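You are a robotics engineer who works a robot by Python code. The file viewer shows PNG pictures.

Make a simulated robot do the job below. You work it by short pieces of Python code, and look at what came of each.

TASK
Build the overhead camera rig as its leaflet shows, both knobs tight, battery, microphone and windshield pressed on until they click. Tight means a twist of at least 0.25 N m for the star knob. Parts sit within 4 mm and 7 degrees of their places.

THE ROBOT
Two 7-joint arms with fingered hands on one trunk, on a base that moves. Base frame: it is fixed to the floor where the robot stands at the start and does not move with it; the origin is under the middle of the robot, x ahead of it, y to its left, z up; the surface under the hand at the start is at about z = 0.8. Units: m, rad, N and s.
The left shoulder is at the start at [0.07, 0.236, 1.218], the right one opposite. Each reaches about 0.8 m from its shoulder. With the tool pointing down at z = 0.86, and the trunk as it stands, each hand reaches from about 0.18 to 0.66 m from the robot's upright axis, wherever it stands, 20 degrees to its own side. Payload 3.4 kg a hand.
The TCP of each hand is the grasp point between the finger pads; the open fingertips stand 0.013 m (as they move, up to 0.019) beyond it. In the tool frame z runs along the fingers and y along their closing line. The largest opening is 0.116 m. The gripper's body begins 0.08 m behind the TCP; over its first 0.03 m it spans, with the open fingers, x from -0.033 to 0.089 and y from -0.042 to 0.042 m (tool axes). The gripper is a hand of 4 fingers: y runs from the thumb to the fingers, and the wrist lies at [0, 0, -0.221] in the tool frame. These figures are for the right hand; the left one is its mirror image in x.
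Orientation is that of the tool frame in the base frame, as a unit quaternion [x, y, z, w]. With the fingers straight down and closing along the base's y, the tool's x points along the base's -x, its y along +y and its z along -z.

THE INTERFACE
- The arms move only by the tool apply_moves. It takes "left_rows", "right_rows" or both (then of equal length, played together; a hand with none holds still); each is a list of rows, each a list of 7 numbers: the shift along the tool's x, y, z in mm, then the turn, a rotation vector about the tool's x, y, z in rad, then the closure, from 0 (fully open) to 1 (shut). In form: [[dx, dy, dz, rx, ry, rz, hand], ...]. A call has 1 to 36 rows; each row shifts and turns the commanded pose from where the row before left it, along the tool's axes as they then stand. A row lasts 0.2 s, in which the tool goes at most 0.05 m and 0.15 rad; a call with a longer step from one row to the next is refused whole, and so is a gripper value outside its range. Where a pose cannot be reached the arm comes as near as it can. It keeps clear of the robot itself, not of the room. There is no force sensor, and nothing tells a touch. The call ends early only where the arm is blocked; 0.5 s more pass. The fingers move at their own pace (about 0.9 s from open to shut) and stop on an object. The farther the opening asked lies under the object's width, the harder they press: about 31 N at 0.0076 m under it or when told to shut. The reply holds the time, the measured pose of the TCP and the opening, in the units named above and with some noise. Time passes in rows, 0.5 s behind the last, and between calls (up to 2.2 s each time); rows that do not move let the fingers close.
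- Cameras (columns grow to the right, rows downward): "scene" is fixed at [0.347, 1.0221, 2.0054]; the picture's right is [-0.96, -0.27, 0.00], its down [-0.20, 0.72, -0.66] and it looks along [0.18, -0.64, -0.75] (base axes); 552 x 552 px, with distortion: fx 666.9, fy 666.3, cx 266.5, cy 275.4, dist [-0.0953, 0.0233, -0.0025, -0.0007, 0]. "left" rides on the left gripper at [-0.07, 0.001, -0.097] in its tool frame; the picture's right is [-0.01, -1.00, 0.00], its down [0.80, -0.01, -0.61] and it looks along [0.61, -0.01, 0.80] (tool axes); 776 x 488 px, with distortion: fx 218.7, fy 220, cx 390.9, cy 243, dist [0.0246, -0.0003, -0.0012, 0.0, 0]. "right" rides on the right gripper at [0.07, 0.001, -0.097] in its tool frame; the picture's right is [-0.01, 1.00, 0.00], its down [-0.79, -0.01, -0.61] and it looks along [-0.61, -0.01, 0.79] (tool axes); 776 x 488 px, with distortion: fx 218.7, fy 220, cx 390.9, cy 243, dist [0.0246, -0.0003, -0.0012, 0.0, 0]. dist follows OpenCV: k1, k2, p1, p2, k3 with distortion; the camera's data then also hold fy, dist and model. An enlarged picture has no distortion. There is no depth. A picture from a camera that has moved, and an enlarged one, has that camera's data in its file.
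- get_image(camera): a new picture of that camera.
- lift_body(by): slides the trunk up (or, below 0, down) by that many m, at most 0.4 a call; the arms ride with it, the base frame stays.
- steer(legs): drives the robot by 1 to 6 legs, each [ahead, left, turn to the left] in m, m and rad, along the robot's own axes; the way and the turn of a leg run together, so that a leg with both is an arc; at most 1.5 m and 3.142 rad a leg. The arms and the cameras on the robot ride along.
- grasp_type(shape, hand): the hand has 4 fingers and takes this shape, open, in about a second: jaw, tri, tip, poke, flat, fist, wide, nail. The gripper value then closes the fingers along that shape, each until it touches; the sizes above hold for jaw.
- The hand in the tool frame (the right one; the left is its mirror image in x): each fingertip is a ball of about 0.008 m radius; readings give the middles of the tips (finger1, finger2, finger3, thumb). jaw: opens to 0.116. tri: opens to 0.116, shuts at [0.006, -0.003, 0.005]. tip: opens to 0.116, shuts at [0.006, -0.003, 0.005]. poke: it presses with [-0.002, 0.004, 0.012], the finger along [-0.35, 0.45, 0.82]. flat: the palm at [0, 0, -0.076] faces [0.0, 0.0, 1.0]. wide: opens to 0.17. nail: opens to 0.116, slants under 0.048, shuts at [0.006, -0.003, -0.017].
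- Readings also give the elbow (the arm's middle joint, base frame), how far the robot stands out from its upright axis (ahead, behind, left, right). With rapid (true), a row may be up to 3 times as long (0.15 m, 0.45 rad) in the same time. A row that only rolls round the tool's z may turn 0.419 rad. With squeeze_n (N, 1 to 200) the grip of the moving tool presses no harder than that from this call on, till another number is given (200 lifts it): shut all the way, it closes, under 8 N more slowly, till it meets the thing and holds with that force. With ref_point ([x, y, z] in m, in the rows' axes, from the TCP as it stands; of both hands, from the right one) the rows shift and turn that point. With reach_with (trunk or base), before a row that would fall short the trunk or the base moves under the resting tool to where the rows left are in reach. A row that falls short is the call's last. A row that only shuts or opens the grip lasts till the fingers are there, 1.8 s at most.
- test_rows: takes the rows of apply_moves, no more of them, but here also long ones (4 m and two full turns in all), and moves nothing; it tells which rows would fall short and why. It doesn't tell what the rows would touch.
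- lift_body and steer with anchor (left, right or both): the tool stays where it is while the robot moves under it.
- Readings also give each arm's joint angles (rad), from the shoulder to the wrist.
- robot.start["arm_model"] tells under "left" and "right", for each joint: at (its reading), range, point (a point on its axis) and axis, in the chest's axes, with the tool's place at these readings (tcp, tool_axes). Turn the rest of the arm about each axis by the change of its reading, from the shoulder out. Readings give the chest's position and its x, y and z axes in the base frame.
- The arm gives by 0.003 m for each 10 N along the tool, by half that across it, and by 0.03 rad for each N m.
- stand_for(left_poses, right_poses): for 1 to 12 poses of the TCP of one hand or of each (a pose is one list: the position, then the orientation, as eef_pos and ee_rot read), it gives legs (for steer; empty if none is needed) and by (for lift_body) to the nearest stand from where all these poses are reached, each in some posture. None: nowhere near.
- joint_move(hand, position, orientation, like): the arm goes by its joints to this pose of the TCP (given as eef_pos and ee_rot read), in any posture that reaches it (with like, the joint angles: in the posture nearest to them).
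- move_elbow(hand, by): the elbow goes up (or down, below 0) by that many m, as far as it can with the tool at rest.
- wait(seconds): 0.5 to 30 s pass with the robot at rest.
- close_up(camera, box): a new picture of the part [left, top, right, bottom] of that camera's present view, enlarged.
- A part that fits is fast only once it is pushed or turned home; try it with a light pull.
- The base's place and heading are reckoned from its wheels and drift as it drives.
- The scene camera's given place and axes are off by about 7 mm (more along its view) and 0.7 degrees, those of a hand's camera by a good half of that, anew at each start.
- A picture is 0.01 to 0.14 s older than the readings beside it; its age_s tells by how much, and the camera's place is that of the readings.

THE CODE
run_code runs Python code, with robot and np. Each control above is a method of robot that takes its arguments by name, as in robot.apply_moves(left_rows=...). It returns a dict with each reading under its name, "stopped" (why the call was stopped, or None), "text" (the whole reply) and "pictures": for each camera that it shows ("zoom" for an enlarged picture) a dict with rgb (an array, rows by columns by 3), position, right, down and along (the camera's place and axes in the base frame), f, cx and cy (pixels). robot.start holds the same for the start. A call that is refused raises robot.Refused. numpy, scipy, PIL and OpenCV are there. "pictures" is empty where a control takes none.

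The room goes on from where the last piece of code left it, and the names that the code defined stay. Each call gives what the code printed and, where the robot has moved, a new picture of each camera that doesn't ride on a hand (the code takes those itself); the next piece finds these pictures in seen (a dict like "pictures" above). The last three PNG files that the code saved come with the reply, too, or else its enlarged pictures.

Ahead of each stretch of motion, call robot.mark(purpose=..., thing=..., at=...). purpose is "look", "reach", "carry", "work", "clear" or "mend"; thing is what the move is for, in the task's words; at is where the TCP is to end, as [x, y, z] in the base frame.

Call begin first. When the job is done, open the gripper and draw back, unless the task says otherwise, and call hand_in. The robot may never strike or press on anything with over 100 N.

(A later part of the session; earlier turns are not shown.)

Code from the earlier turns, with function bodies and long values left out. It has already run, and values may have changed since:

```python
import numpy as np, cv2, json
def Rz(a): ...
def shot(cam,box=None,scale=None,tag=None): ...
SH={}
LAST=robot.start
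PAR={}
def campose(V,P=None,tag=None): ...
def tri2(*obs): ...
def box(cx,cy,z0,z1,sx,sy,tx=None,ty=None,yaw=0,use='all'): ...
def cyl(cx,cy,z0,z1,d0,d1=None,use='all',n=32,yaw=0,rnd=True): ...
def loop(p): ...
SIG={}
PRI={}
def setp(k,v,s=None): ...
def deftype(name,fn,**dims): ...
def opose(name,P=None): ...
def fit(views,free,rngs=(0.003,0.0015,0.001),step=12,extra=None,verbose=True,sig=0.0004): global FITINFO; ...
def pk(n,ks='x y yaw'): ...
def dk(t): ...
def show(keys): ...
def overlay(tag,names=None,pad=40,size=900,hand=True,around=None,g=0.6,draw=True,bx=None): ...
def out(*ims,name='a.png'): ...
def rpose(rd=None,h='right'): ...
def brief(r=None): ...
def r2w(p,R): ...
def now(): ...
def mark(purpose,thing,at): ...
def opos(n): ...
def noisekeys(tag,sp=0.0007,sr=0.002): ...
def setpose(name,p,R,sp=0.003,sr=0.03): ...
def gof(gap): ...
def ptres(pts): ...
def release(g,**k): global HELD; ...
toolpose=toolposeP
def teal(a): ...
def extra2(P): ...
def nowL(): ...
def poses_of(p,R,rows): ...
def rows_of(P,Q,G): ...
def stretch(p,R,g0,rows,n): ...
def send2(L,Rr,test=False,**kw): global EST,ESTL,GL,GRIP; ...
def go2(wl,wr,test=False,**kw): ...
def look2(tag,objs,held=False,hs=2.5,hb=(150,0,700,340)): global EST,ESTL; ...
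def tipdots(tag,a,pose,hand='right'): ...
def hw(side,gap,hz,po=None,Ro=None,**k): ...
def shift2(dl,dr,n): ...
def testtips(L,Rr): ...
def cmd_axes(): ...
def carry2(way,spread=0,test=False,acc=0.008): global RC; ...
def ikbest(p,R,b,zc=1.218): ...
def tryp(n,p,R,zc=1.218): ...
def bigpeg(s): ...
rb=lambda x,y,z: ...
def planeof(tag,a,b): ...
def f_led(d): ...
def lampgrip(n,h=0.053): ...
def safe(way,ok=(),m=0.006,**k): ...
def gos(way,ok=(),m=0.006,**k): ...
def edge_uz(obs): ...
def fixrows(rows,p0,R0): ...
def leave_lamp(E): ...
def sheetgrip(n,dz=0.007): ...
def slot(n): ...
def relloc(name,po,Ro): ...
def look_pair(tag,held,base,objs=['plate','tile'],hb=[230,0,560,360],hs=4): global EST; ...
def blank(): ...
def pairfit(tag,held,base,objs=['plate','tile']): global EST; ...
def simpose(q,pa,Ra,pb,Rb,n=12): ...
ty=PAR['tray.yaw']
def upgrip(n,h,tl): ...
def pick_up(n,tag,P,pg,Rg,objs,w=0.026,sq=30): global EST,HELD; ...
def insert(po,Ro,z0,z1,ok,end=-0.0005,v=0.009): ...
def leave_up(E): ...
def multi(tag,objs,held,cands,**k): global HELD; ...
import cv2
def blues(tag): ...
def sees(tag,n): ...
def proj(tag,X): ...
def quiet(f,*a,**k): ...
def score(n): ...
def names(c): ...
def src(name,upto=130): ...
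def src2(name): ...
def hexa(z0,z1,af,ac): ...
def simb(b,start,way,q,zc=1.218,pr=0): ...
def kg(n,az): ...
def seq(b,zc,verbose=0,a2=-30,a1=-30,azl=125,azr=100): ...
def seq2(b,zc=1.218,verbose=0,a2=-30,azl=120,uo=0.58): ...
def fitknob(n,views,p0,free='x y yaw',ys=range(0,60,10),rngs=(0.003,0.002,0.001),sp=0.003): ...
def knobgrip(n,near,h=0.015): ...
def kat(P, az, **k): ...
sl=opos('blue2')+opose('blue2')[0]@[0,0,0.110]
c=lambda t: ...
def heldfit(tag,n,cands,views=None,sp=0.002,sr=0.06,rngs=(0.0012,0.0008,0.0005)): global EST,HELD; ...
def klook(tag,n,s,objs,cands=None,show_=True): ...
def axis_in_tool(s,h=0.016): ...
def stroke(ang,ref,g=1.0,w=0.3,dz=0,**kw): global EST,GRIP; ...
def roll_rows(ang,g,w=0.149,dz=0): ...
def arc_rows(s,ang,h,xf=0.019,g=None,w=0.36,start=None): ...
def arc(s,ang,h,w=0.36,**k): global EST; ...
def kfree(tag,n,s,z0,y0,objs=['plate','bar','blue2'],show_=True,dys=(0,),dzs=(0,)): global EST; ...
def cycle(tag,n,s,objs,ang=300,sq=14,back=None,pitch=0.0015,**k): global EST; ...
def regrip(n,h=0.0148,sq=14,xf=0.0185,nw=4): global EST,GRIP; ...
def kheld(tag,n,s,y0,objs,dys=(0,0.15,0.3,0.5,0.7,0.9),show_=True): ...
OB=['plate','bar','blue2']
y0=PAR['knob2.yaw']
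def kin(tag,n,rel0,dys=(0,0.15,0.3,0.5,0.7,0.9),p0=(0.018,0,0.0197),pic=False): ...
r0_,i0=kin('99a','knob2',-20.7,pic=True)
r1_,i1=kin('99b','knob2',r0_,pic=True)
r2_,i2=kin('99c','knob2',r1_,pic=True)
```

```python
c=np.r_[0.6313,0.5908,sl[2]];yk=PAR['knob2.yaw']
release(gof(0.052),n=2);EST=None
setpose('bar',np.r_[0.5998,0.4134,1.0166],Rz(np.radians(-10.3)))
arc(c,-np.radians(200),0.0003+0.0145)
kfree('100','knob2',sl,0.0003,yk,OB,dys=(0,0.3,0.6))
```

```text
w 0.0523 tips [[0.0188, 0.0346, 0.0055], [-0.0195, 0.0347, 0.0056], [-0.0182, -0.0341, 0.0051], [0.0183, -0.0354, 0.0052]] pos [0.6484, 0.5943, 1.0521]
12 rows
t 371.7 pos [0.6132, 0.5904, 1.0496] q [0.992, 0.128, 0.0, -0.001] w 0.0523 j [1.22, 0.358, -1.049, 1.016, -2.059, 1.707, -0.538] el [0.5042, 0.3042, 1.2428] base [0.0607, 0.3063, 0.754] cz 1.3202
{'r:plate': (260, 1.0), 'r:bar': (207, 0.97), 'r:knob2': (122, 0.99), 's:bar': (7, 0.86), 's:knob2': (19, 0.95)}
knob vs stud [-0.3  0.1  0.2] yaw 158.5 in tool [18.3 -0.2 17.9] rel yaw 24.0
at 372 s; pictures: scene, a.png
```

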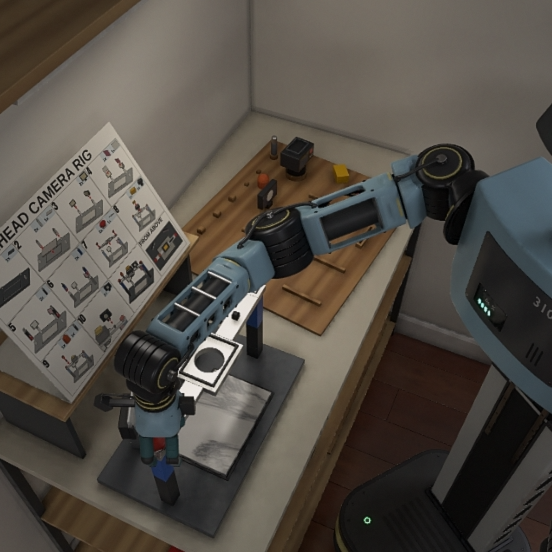

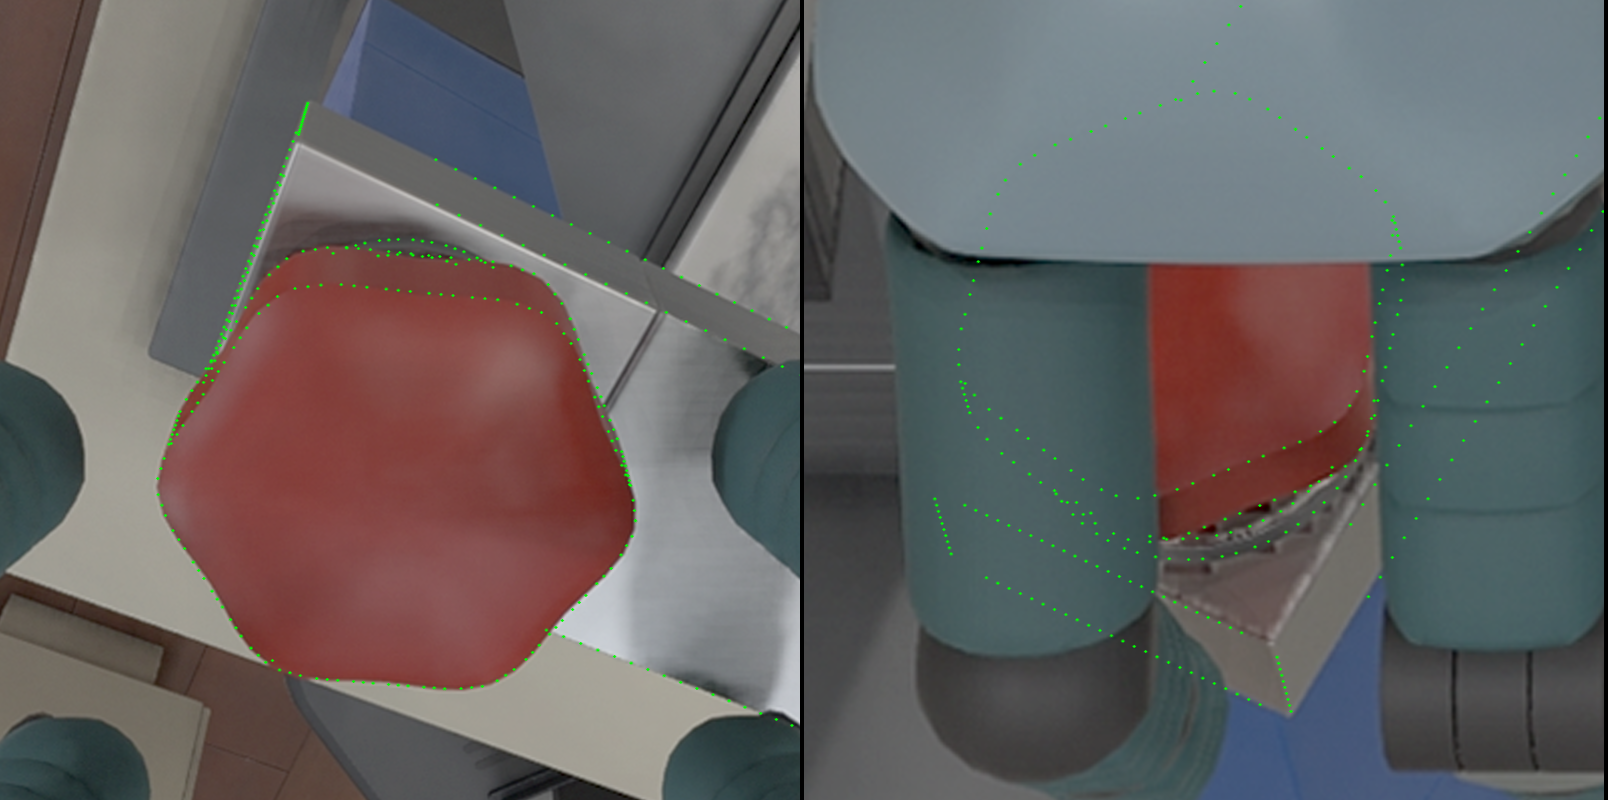

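```python
regrip('knob2',h=0.0145,sq=200,nw=5)
ra,ia=kin('101a','knob2',24,dys=(-0.3,0,0.3,0.6),pic=True)
stroke(np.radians(40),[0.018,0,0],w=0.149);print(LAST['right_fingertips'])
rb_,ib=kin('101b','knob2',ra,pic=True);out(ia,ib)
```

```text
shift [-0.2 -0.2 -1.6]
w 0.0232 [[0.0187, 0.0286, 0.0047], [-0.0185, 0.0095, 0.0034], [-0.0192, -0.0071, 0.0051], [0.0188, -0.0254, 0.0047]]
score 0.99 in tool [18.6  0.7 19.8] rel yaw 24.2 world yaw mod 60 38.5 tool az 14.37
6 rows; turn short by deg [0.17 0.27 0.7 ] axis moved mm [-0.1  0.4 -1.6]
t 375.9 pos [0.6131, 0.6036, 1.0495] q [0.977, -0.214, -0.003, 0.0] w 0.0207 j [1.227, 0.288, -1.005, 0.923, -2.11, 1.71, 0.113] el [0.4946, 0.319, 1.2443] base [0.0606, 0.3063, 0.754] cz 1.3212
[[0.019, 0.0239, 0.0036], [-0.0197, 0.0051, 0.0039], [-0.019, -0.0035, 0.0038], [0.0179, -0.0208, 0.0027]]
score 0.34 in tool [19.  -0.7 18.3] rel yaw -16.1 world yaw mod 60 19.0 tool az -24.9
at 376 s; pictures: scene, a.png
```

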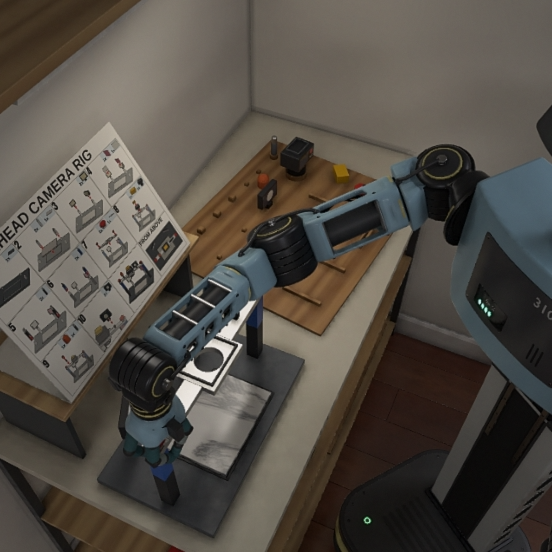

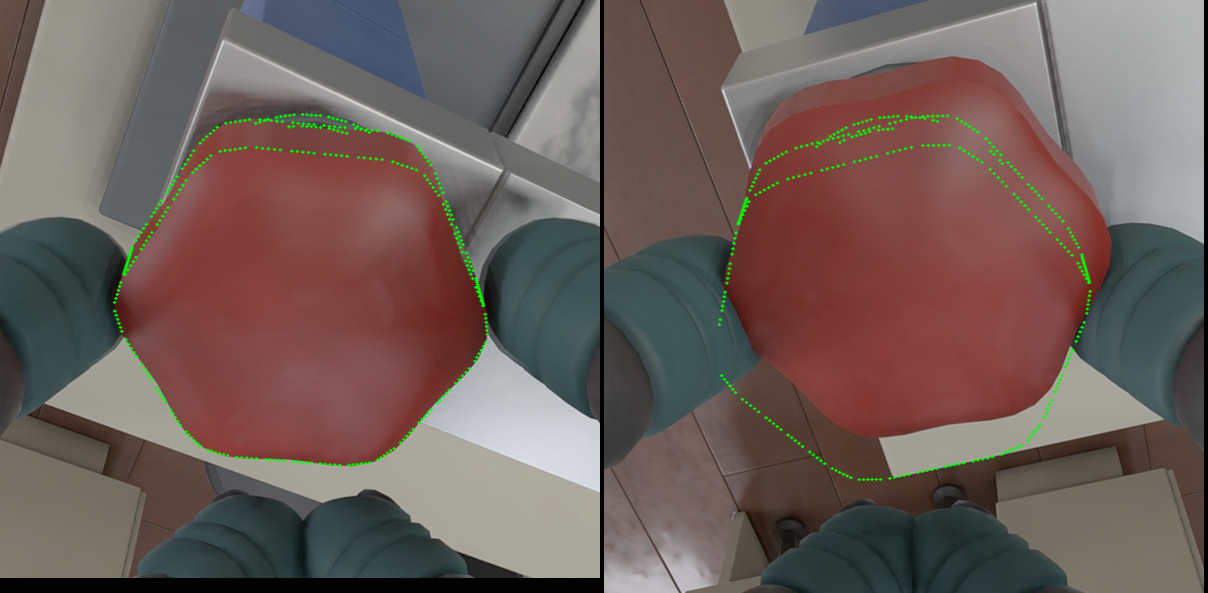

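```python
print(opos('plate'),PAR['plate.yaw'])
shot('scene',[90,270,315,545],5,'s101')
out(overlay('s101',['plate','bar','blue1','blue2','black1','black2','tile','led1','led2'],size=1400))
kin('101c','knob2',-14,dys=(-0.2,0,0.2),p0=(0.024,0,0.0197));
```

```text
[0.6192 0.4102 0.8164] -0.17771482497867033
score 1.0 in tool [24.3  0.8 18.7] rel yaw -19.1 world yaw mod 60 16.0 tool az -24.9
at 376 s; pictures: a.png
```

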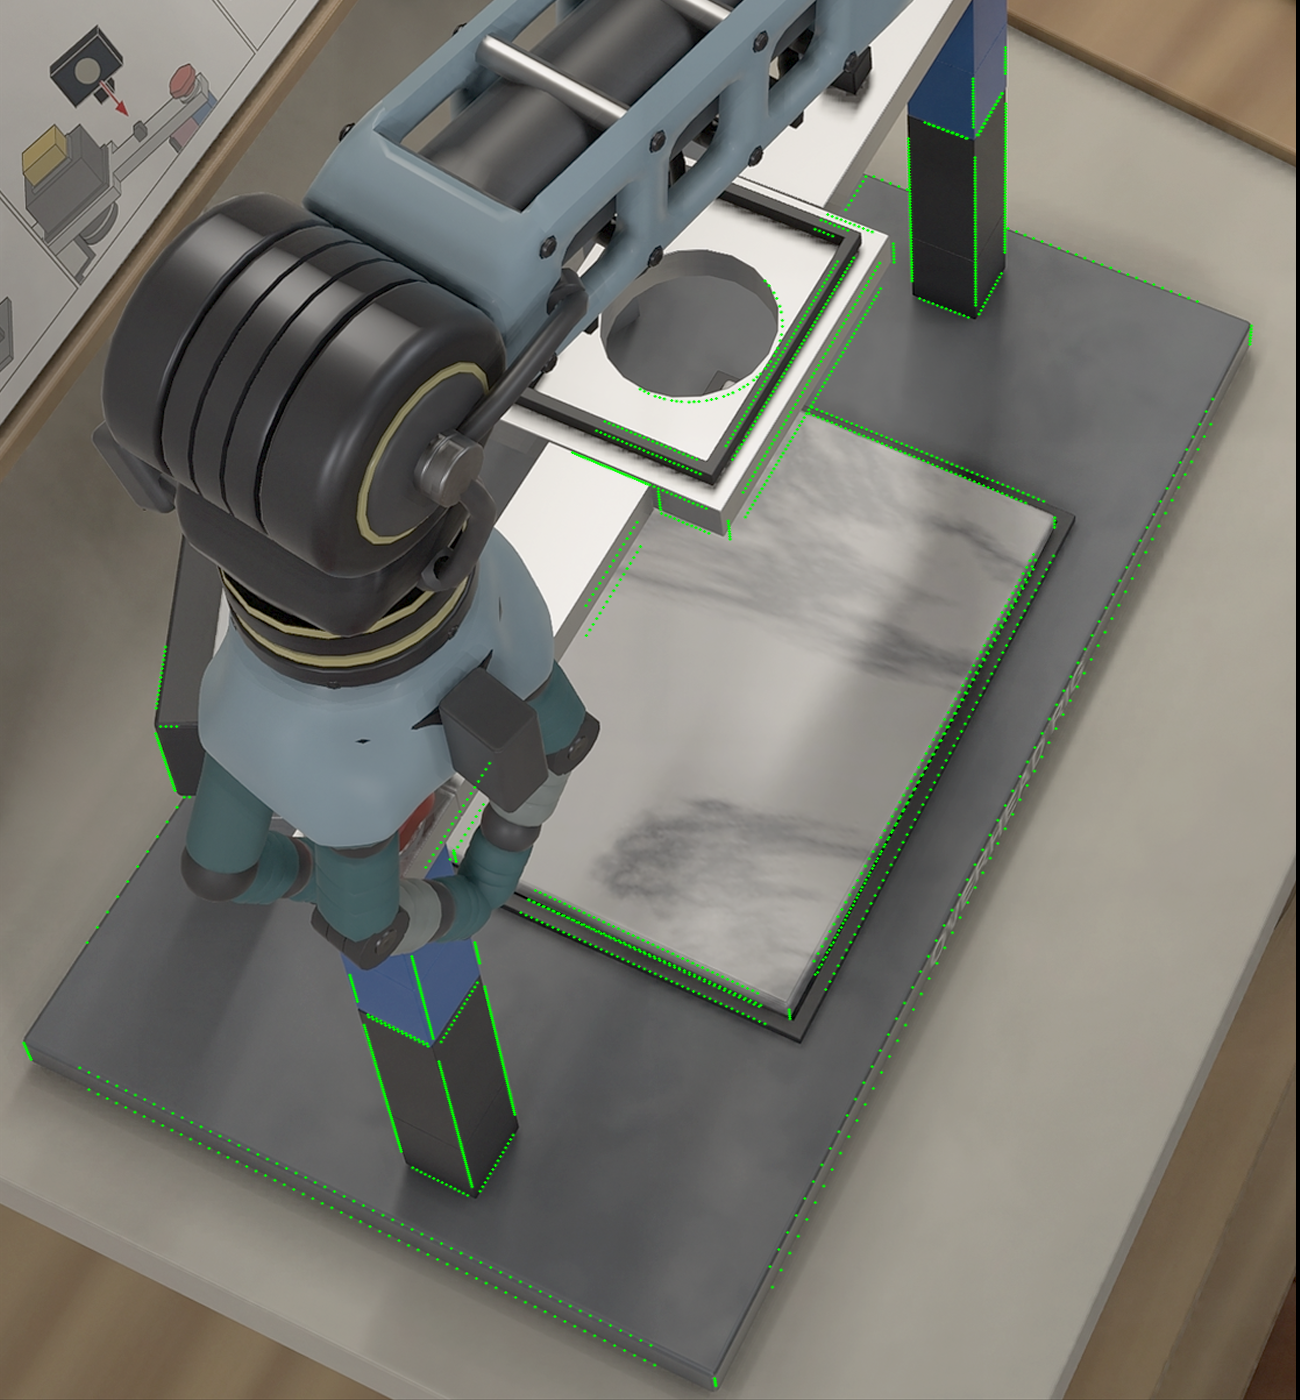

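```python
def azim(tag,objs=['plate','tile']):
    shot('right',[100,0,680,440],2.5,'r'+tag);fr=noisekeys('r'+tag,0.002,0.01)
    quiet(fit,{'r'+tag:objs},fr,rngs=(0.005,0.003,0.0015,0.001));p,R=toolpose('r'+tag);R0=r2w(*rpose())[1]
    print('az by picture',round(np.degrees(np.arctan2(R[1,0],R[0,0])),2),'+-',round(np.degrees(FITINFO['sd'][fr[5]]),2),'by reading',round(np.degrees(np.arctan2(R0[1,0],R0[0,0])),2),'j7',LAST['right_joint angles'][6],np.round(p,4),{k[1]:v for k,v in FITINFO['blocks'].items()})
azim('102a')
release(gof(0.052),n=2);EST=None
azim('102b');brief()
kfree('102','knob2',sl,0.0,PAR['knob2.yaw'],OB,dys=(0,0.3,0.6))
```

```text
az by picture -24.89 +- 0.03 by reading -24.85 j7 0.113 [0.6132 0.6022 1.0482] {'plate': (114, 0.97), 'tile': (66, 0.97)}
w 0.0518 tips [[0.0191, 0.0337, 0.0039], [-0.0187, 0.0345, 0.0049], [-0.0194, -0.0343, 0.0043], [0.0189, -0.035, 0.0042]] pos [0.6148, 0.6032, 1.0503]
az by picture -25.61 +- 0.03 by reading -25.43 j7 0.122 [0.6147 0.6006 1.0489] {'plate': (115, 1.0), 'tile': (68, 1.0)}
t 377.6 pos [0.6148, 0.6032, 1.0503] q [0.976, -0.219, -0.003, 0.0] w 0.0518 j [1.23, 0.288, -1.005, 0.918, -2.112, 1.712, 0.122] el [0.4961, 0.3222, 1.2429] base [0.0607, 0.3063, 0.754] cz 1.3202
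{'r:plate': (145, 1.0), 'r:bar': (170, 0.98), 'r:knob2': (115, 1.0), 's:bar': (55, 0.73), 's:knob2': (28, 0.86)}
knob vs stud [-0.2 -0.1 -0.2] yaw -42.7 in tool [18.7  0.2 20. ] rel yaw -17.1
at 378 s; pictures: scene, a.png
```

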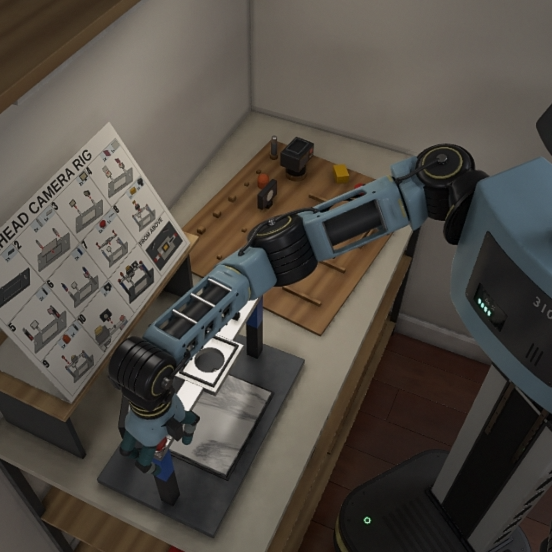

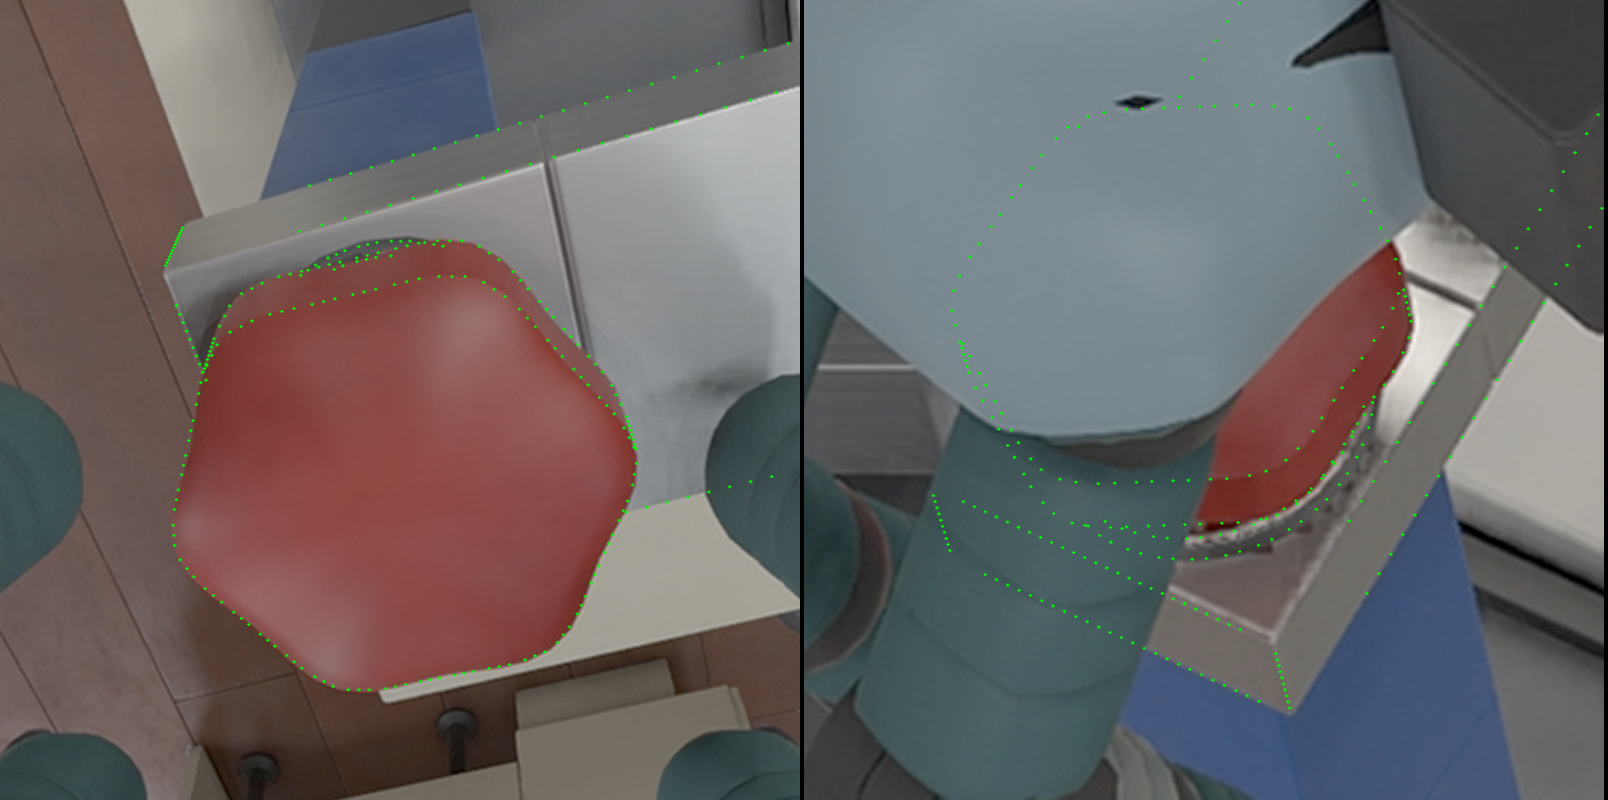

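```python
def tstate(tag,n,rel0,p0=(0.0185,0,0.0197),objs=['plate','tile'],pic=False):
    shot('right',[100,0,680,440],2.5,'r'+tag+'w');fr=noisekeys('r'+tag+'w',0.002,0.01)
    quiet(fit,{'r'+tag+'w':objs},fr,rngs=(0.005,0.003,0.0015,0.001));p,R=toolpose('r'+tag+'w');az=np.degrees(np.arctan2(R[1,0],R[0,0]))
    best=None
    shot('right',[300,100,480,320],5,'r'+tag);p_,R_=toolpose('r'+tag);a=np.arctan2(R_[1,0],R_[0,0]);keep=opos(n).copy()
    for dx in (0,0.003,-0.003,0.006):
        for dy in (0,0.2):
            setpose(n,p_+R_@(np.array(p0)+[dx,0,0]),Rz(a+np.radians(rel0)+dy),sp=0.0015,sr=0.008);SIG[n+'.yaw']=0.2
            quiet(fit,{'r'+tag:[n]},pk(n,'x y z yaw'),rngs=(0.002,0.001,0.0006),step=6);sc=score(n)
            if best is None or sc>best[0]: best=(sc,opose(n))
        if best[0]>0.96: break
    Rk,pq=best[1];setpose(n,pq,Rk);im=overlay('r'+tag,[n],pad=120,size=500) if pic else None
    rl=(np.degrees(np.arctan2(Rk[1,0],Rk[0,0])-a)+30)%60-30;pin=R_.T@(pq-p_);setpose(n,keep,Rk)
    print(tag,'az',round(az,2),'p',np.round(p*1000,1),'| knob score',round(best[0],2),'in tool',np.round(pin*1000,1),'rel',round(rl,1),'knob yaw mod60',round((az+rl)%60,1),'tips',np.round(np.array(LAST['right_fingertips'])[[0,3],1]*1000,1))
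    return dict(az=az,rel=rl,p=p,R=R,pin=pin,im=im)
regrip('knob2',h=0.0147,sq=200,nw=9)
T0_=tstate('103a','knob2',-17,pic=True)
stroke(np.radians(8),[0.0185,0,0],w=0.06)
T1_=tstate('103b','knob2',T0_['rel']+4,pic=True);print('give',round(T1_['az']-(T0_['az']-8),2))
out(T0_['im'],T1_['im'])
```

```text
shift [0.2 0.2 0.3]
w 0.0213 [[0.0192, 0.0246, 0.0036], [-0.0188, 0.0047, 0.0041], [-0.0192, -0.0045, 0.0044], [0.0192, -0.0212, 0.0039]]
103a az -25.66 p [ 614.7  600.9 1048.6] | knob score 0.99 in tool [18.9  0.4 19.6] rel -17.2 knob yaw mod60 17.2 tips [ 24.6 -21.2]
3 rows; turn short by deg [-0.27 -0.03  0.19] axis moved mm [-0.1  0.6 -0.5]
t 381.7 pos [0.6159, 0.6063, 1.0494] q [0.958, -0.286, -0.002, -0.001] w 0.0213 j [1.232, 0.274, -0.997, 0.895, -2.122, 1.709, 0.246] el [0.494, 0.3224, 1.2458] base [0.0607, 0.3063, 0.754] cz 1.3202
103b az -33.3 p [ 615.4  601.8 1048.7] | knob score 1.0 in tool [18.6  0.5 19.8] rel -10.0 knob yaw mod60 16.7 tips [ 24.6 -22.2]
give 0.36
at 382 s; pictures: scene, a.png
```

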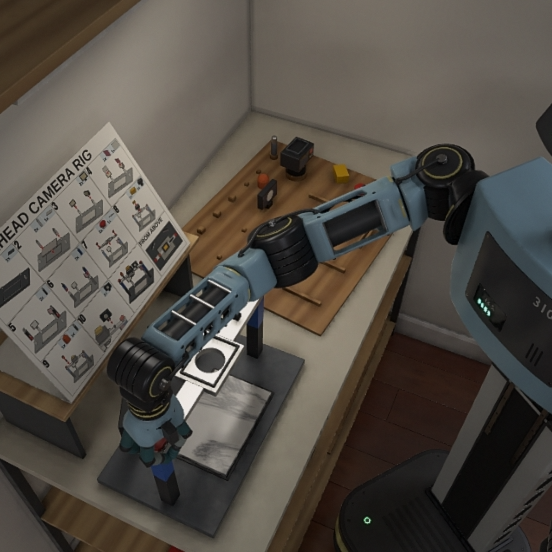

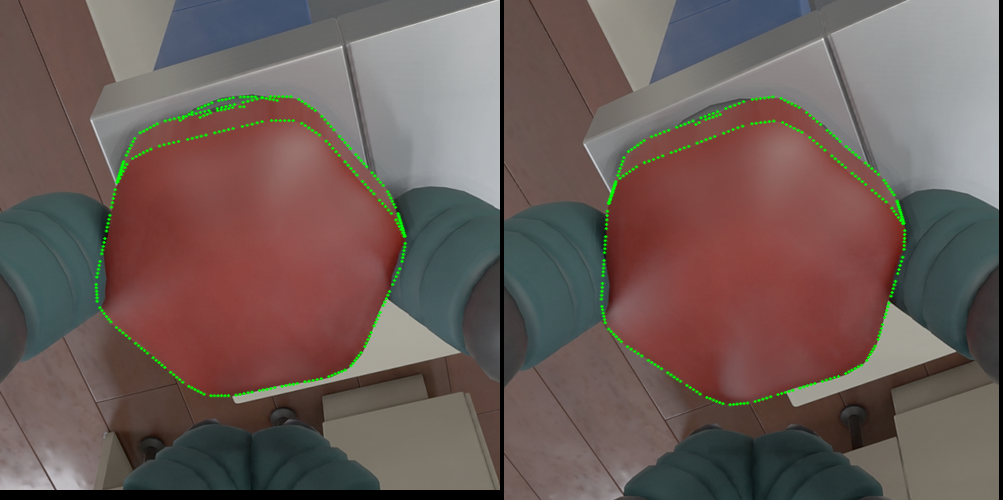

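```python
stroke(np.radians(10),[0.0185,0,0],w=0.07);print(LAST['right_fingertips'])
T2_=tstate('103c','knob2',T1_['rel']+5,pic=True);print('give',round(T2_['az']-(T0_['az']-18),2))
out(T1_['im'],T2_['im'])
```

```text
3 rows; turn short by deg [-0.04 -0.36  0.68] axis moved mm [-0.2 -1.5  1.2]
t 382.9 pos [0.6175, 0.6072, 1.0505] q [0.932, -0.363, 0.001, 0.0] w 0.0214 j [1.237, 0.257, -0.991, 0.869, -2.14, 1.705, 0.401] el [0.4902, 0.3268, 1.2473] base [0.0607, 0.3063, 0.754] cz 1.3202
[[0.0192, 0.0246, 0.0036], [-0.0188, 0.0047, 0.0041], [-0.0192, -0.0045, 0.0044], [0.0168, -0.0223, 0.0033]]
103c az -42.77 p [ 616.8  603.8 1048.8] | knob score 1.0 in tool [18.3  0.5 19.5] rel -6.3 knob yaw mod60 10.9 tips [ 24.6 -22.3]
give 0.89
at 383 s; pictures: scene, a.png
```

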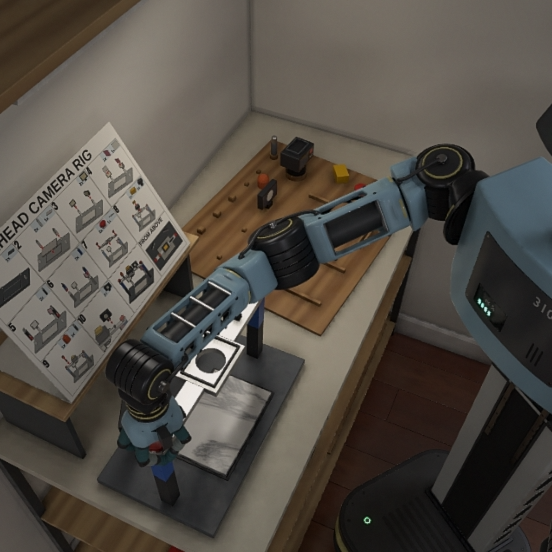

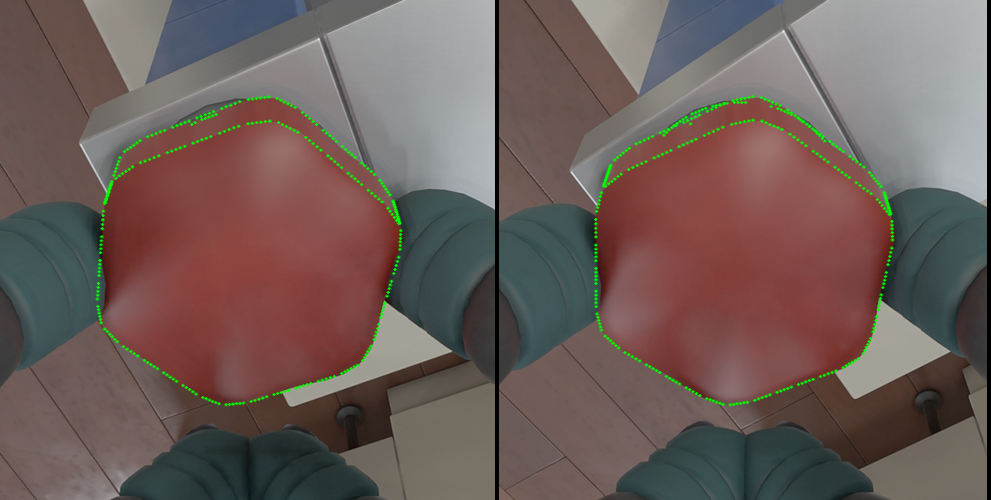

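```python
mark('clear','star knob',now()[0]+[0,0,0.04])
release(gof(0.052),n=2);EST=None
T3_=tstate('103d','knob2',T2_['rel']+1,pic=False);print('spring-back deg',round(T2_['az']-T3_['az'],2),'mm in tool',np.round(T3_['R'].T@(T3_['p']-T2_['p'])*1000,1))
setpose('knob2',np.r_[0.6316,0.5906,1.0303],Rz(np.radians(T3_['az']+T3_['rel'])))
EST=(T3_['p'],T3_['R'])
# models of the remaining parts
for a_,b_2 in (('r69b','r69'),('r70b','r70')):
    ks=noisekeys(a_)
    for i in range(6): PAR[f'n{a_}.{i}']=PAR[f'n{b_2}.{i}']
out(overlay('r69b',['cam','mic','tray','bat']),overlay('r70b',['cam','mic','tray']))
```

```text
w 0.0524 tips [[0.019, 0.0353, 0.0049], [-0.0183, 0.0339, 0.0042], [-0.0193, -0.034, 0.0049], [0.0174, -0.0342, 0.0059]] pos [0.6187, 0.6084, 1.0501]
103d az -43.72 p [ 617.8  603.9 1048.7] | knob score 1.0 in tool [18.5  0.5 19.3] rel -4.7 knob yaw mod60 11.6 tips [ 35.3 -34.2]
spring-back deg 0.95 mm in tool [ 0.7 -0.8  0. ]
at 384 s; pictures: scene, a.png
```

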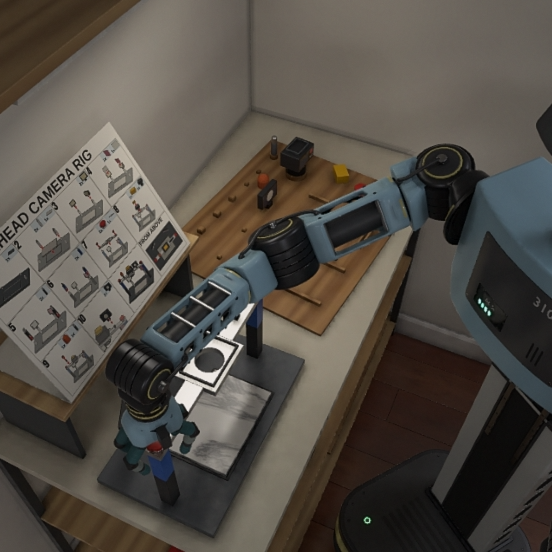

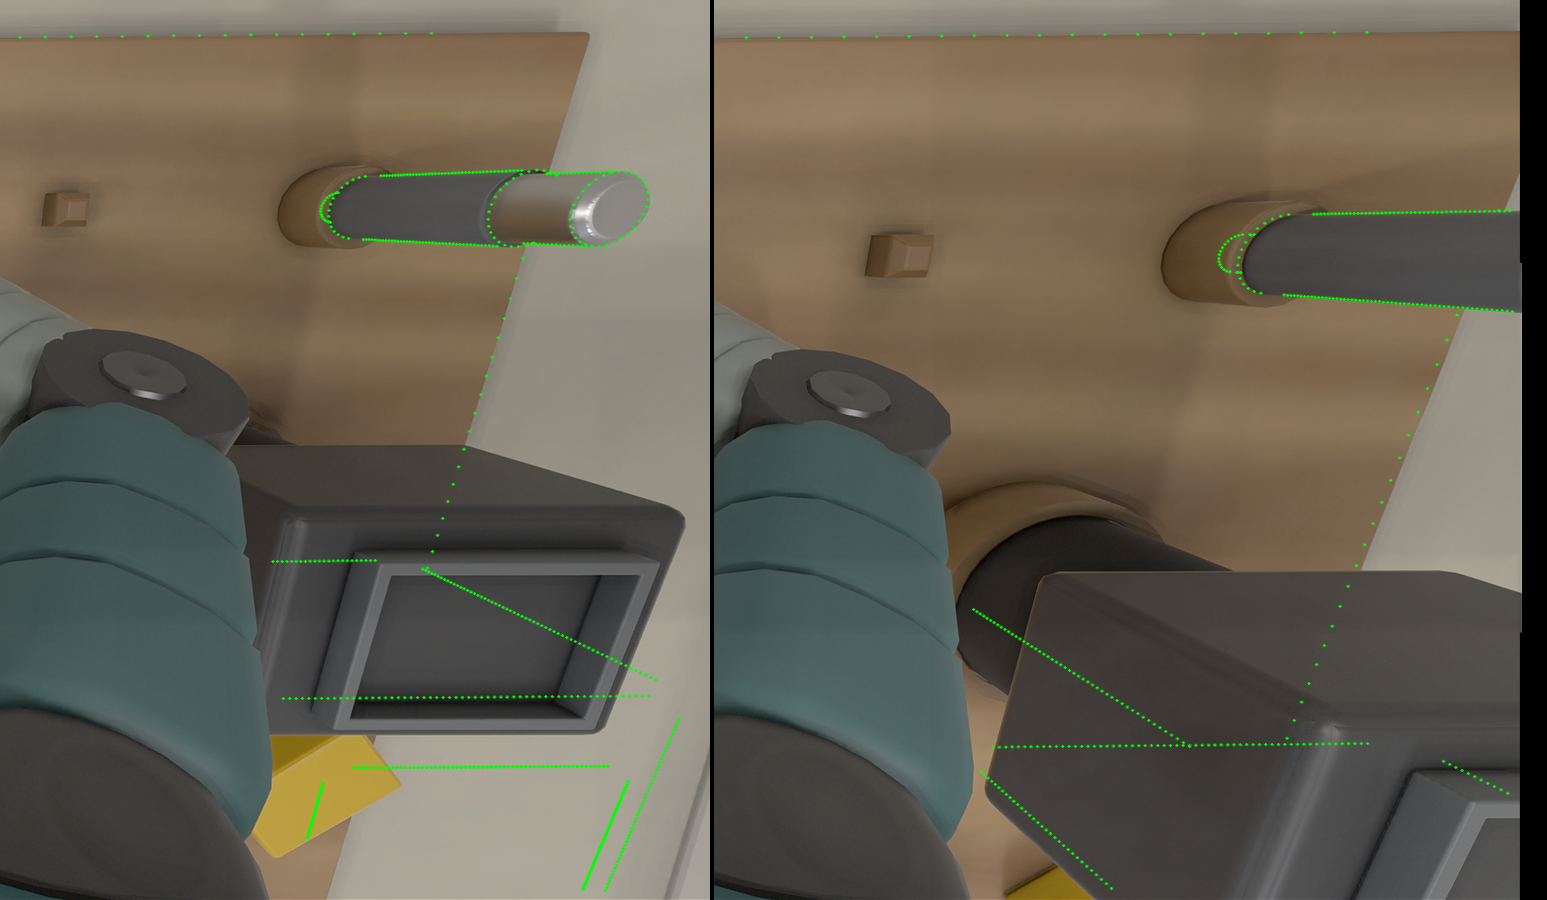

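```python
top=opos('cam')+[0,0,PAR['Cam:z1']];Rs_,ps_=campose(SH['s69b'],None,'s69b');best=None
for zt in np.arange(0.885,0.915,0.004):
    X_=ps_+(top-ps_)*(zt-ps_[2])/(top[2]-ps_[2]);H_c=zt-0.8082
    deftype('Cam',lambda d:[box(0,0,d.z0,d.z1,d.sx,d.sy),loop(box(0,0,d.z1,d.z1+d.rh,d.rx,d.ry)),loop(box(0,0,d.z1,d.z1+d.rh,d.rx+2*d.rw,d.ry+2*d.rw)),cyl(0,0,0,d.z0,d.ld,use='side')],z0=H_c*1000-46,z1=H_c*1000,sx=56,sy=82,rh=6,rx=35.5,ry=52,rw=3,ld=46)
    setpose('cam',np.r_[X_[:2],0.8082],Rz(ty),sp=0.004)
    quiet(fit,{'s69b':['cam'],'r69b':['cam'],'r70b':['cam']},pk('cam','x y yaw')+dk('Cam'),rngs=(0.003,0.002,0.001));sc=score('cam');print(round(zt,3),round(sc,2))
    if best is None or sc>best[0]: best=(sc,{k:PAR[k] for k in pk('cam','x y yaw')+dk('Cam')})
for k,v_2 in best[1].items(): PAR[k]=v_2;PRI[k]=v_2
fit({'s69b':['cam'],'r69b':['cam'],'r70b':['cam'],'sT0':['cam']},pk('cam','x y yaw')+dk('Cam'),rngs=(0.001,0.0007));show(pk('cam','x y yaw')+dk('Cam'));print(FITINFO['blocks'])
out(overlay('r69b',['cam'],size=700),overlay('s69b',['cam'],size=700),overlay('r70b',['cam'],size=700))
```

```text
0.885 0.15
0.889 0.21
0.893 0.2
0.897 0.22
0.901 0.18
0.905 0.17
0.909 0.21
0.913 0.32
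fit n 809 inl 0.34 med 0.39
cam.x=612.32(0.08); cam.y=-346.99(0.19); cam.yaw=-15.61(0.18); Cam:z0=71.81(0.28); Cam:z1=123.14(0.23); Cam:sx=57.97(0.21); Cam:sy=77.51(0.46); Cam:rh=4.74(0.25); Cam:rx=34.27(0.44); Cam:ry=45.68(0.46); Cam:rw=2.52(0.21); Cam:ld=50.29(0.23)
{('s69b', 'cam'): (155, 0.52), ('r69b', 'cam'): (373, 0.27), ('r70b', 'cam'): (145, 0.27), ('sT0', 'cam'): (136, 0.37)}
at 384 s; pictures: none, as the robot has not moved
```

```python
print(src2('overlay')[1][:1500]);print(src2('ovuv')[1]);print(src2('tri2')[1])
print(SH['s69b']['rgb'].shape)
a=SH['r69b']['rgb'][1000:1450,300:900];b=SH['s69b']['rgb'][0:450,100:550]
out(cv2.resize(a,None,fx=1.5,fy=1.5),cv2.resize(b,None,fx=1.5,fy=1.5),name='e.png')
```

```text
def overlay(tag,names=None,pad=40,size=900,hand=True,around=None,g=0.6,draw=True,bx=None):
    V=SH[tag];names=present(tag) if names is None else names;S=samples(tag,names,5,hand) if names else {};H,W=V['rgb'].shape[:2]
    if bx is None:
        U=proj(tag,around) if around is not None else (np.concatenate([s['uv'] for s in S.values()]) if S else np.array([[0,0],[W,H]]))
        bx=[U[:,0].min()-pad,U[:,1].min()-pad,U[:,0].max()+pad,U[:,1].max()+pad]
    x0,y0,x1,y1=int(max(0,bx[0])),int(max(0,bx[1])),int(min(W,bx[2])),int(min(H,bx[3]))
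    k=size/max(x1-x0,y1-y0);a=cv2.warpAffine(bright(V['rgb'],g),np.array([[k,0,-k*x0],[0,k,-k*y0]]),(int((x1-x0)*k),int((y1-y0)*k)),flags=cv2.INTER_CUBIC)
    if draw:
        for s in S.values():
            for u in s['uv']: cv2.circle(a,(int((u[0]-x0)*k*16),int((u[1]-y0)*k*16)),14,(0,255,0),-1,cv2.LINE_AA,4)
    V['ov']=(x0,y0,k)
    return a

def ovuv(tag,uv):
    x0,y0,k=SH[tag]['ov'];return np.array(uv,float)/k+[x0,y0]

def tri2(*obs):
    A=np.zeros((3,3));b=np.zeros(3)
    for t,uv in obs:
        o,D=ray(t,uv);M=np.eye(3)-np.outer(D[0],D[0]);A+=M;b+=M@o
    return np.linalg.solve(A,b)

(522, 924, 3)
at 384 s; pictures: e.png
```

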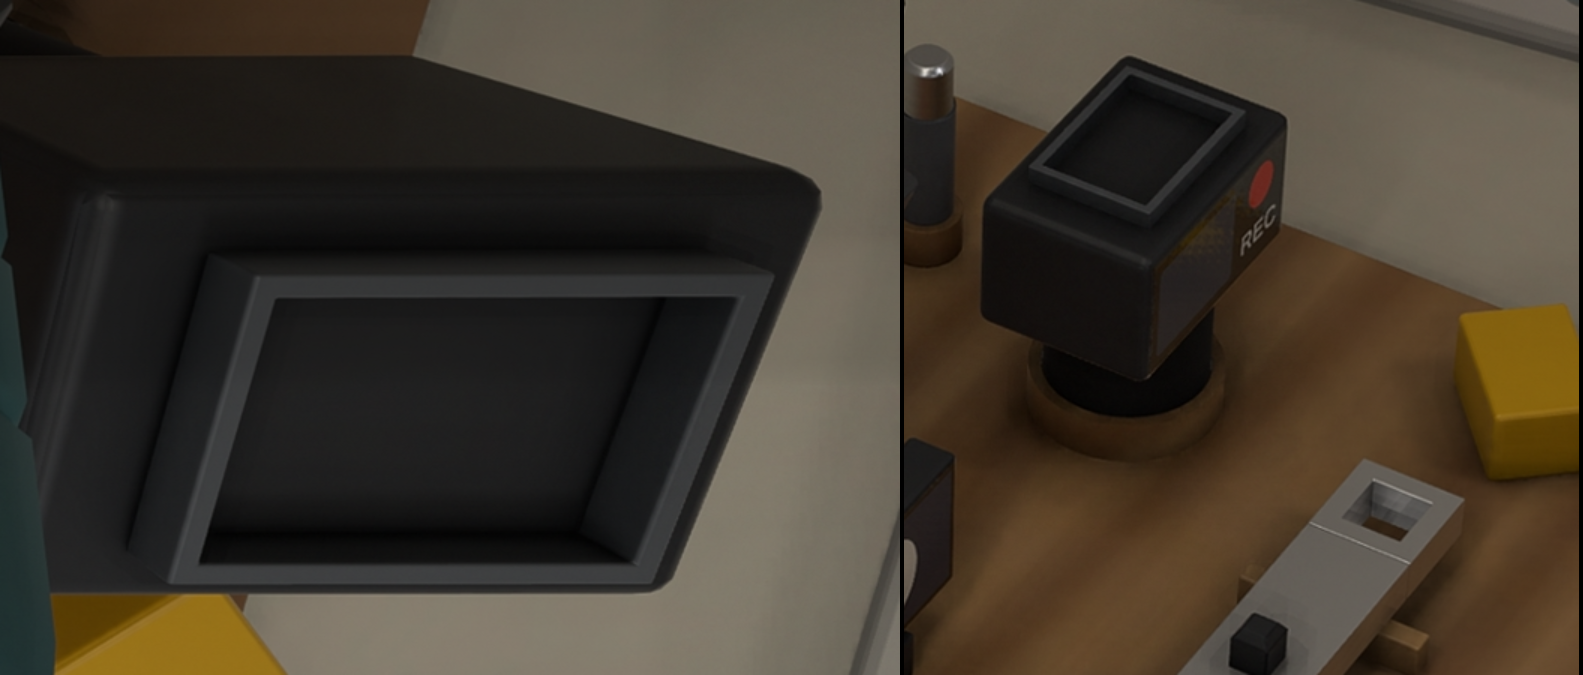

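```python
hr=np.array([[257,277],[772,273],[651,582],[169,583]])/1.5+[300,1000];sr2=(np.array([[1031,168],[1128,68],[1246,112],[1150,215]])-[904,0])/1.5+[100,0]
Xc=np.array([tri2(('r69b',a),('s69b',b)) for a,b in zip(hr,sr2)]);print(Xc,np.linalg.norm(Xc-np.roll(Xc,1,0),axis=1))
cc=Xc.mean(0);H_c=cc[2]-0.006-0.8082
deftype('Cam',lambda d:[box(0,0,d.z0,d.z1,d.sx,d.sy),loop(box(0,0,d.z1,d.z1+d.rh,d.rx,d.ry)),loop(box(0,0,d.z1,d.z1+d.rh,d.rx+2*d.rw,d.ry+2*d.rw)),cyl(0,0,0,d.z0,d.ld,use='side')],z0=H_c*1000-45,z1=H_c*1000,sx=58,sy=84,rh=6,rx=36,ry=52,rw=3,ld=46)
setpose('cam',np.r_[cc[:2],0.8082],Rz(ty),sp=0.003)
fit({'s69b':['cam'],'r69b':['cam'],'r70b':['cam'],'sT0':['cam']},pk('cam','x y yaw')+dk('Cam'),rngs=(0.002,0.0015,0.001,0.0007));show(pk('cam','x y yaw')+dk('Cam'));print(FITINFO['blocks'])
out(overlay('r69b',['cam'],size=700),overlay('s69b',['cam'],size=700),name='e.png')
```

```text
[[ 0.6431 -0.346   0.9055]
 [ 0.6266 -0.3999  0.9053]
 [ 0.5882 -0.3877  0.9058]
 [ 0.6048 -0.3339  0.9057]] [0.0402 0.0564 0.0402 0.0564]
fit n 842 inl 0.29 med 0.54
cam.x=615.96(0.09); cam.y=-366.39(0.16); cam.yaw=-16.66(0.15); Cam:z0=71.69(0.41); Cam:z1=121.95(0.22); Cam:sx=58.68(0.22); Cam:sy=76.11(0.40); Cam:rh=6.26(0.40); Cam:rx=35.42(0.62); Cam:ry=45.06(1.06); Cam:rw=2.73(0.31); Cam:ld=50.91(0.18)
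{('s69b', 'cam'): (124, 0.4), ('r69b', 'cam'): (407, 0.2), ('r70b', 'cam'): (162, 0.3), ('sT0', 'cam'): (149, 0.27)}
at 384 s; pictures: e.png
```

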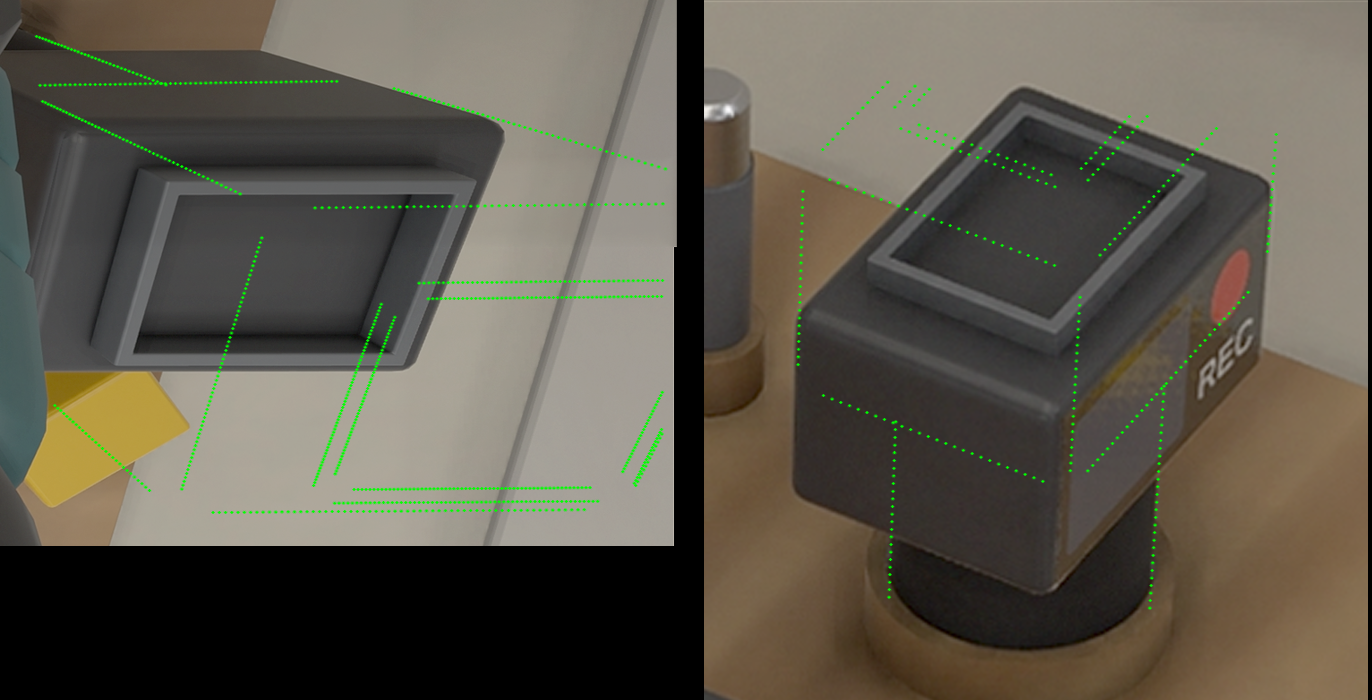

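```python
for k,v_2 in dict(z0=H_c-0.045,z1=H_c,sx=0.058,sy=0.084,rh=0.006,rx=0.035,ry=0.051,rw=0.0026,ld=0.048).items(): setp('Cam:'+k,v_2,0.002)
setpose('cam',np.r_[cc[:2],0.8082],Rz(ty),sp=0.002)
fit({'s69b':['cam'],'r69b':['cam'],'r70b':['cam'],'sT0':['cam']},pk('cam','x y yaw')+dk('Cam'),rngs=(0.002,0.0015,0.001,0.0007));show(pk('cam','x y yaw')+dk('Cam'));print(FITINFO['blocks'])
a1=overlay('r69b',['cam'],size=700);a2=overlay('s69b',['cam'],size=700)
shot('scene',[240,125,385,220],6,'s104')
fit({'s104':['mic','wind','bat','mon','knob1'],'r69b':['mic'],'r70b':['mic'],'r69':['mon'],'r71':['mon'],'r88':['knob1'],'r81':['knob1'],'sT0':['mic','wind','bat','mon']},pk('mic','x y')+dk('Mic')+pk('mon','x y yaw'),rngs=(0.0015,0.001,0.0007));show(pk('mic','x y z')+dk('Mic')+pk('mon','x y yaw'));print(FITINFO['blocks'])
out(a1,a2,name='e.png');out(overlay('s104',['cam','mic','wind','bat','mon','knob1'],size=1400,hand=False),name='f.png')
```

```text
fit n 831 inl 0.93 med 0.26
cam.x=616.10(0.05); cam.y=-366.61(0.08); cam.yaw=-17.06(0.10); Cam:z0=48.30(0.11); Cam:z1=90.97(0.07); Cam:sx=55.78(0.10); Cam:sy=82.38(0.15); Cam:rh=6.93(0.07); Cam:rx=34.82(0.15); Cam:ry=50.96(0.16); Cam:rw=2.93(0.09); Cam:ld=50.68(0.19)
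{('s69b', 'cam'): (173, 0.92), ('r69b', 'cam'): (340, 0.91), ('r70b', 'cam'): (191, 0.78), ('sT0', 'cam'): (127, 0.98)}
fit n 894 inl 0.94 med 0.26
mic.x=693.08(0.04); mic.y=-421.22(0.12); mic.z=815.10(0.00); Mic:h0=7.84(0.16); Mic:d0=7.81(0.28); Mic:h1=48.56(0.16); Mic:d1=17.60(0.08); Mic:H=63.81(0.13); Mic:d2=15.80(0.13); mon.x=660.44(0.05); mon.y=-223.55(0.07); mon.yaw=-16.78(0.15)
{('s104', 'mic'): (113, 0.91), ('s104', 'wind'): (50, 0.96), ('s104', 'bat'): (57, 0.93), ('s104', 'mon'): (89, 0.92), ('r69b', 'mic'): (134, 0.97), ('r70b', 'mic'): (76, 0.78), ('r69', 'mon'): (84, 0.94), ('r71', 'mon'): (55, 0.98), ('r88', 'knob1'): (53, 0.94), ('r81', 'knob1'): (54, 1.0), ('sT0', 'mic'): (110, 0.94), ('sT0', 'bat'): (19, 1.0)}
at 384 s; pictures: e.png, f.png
```

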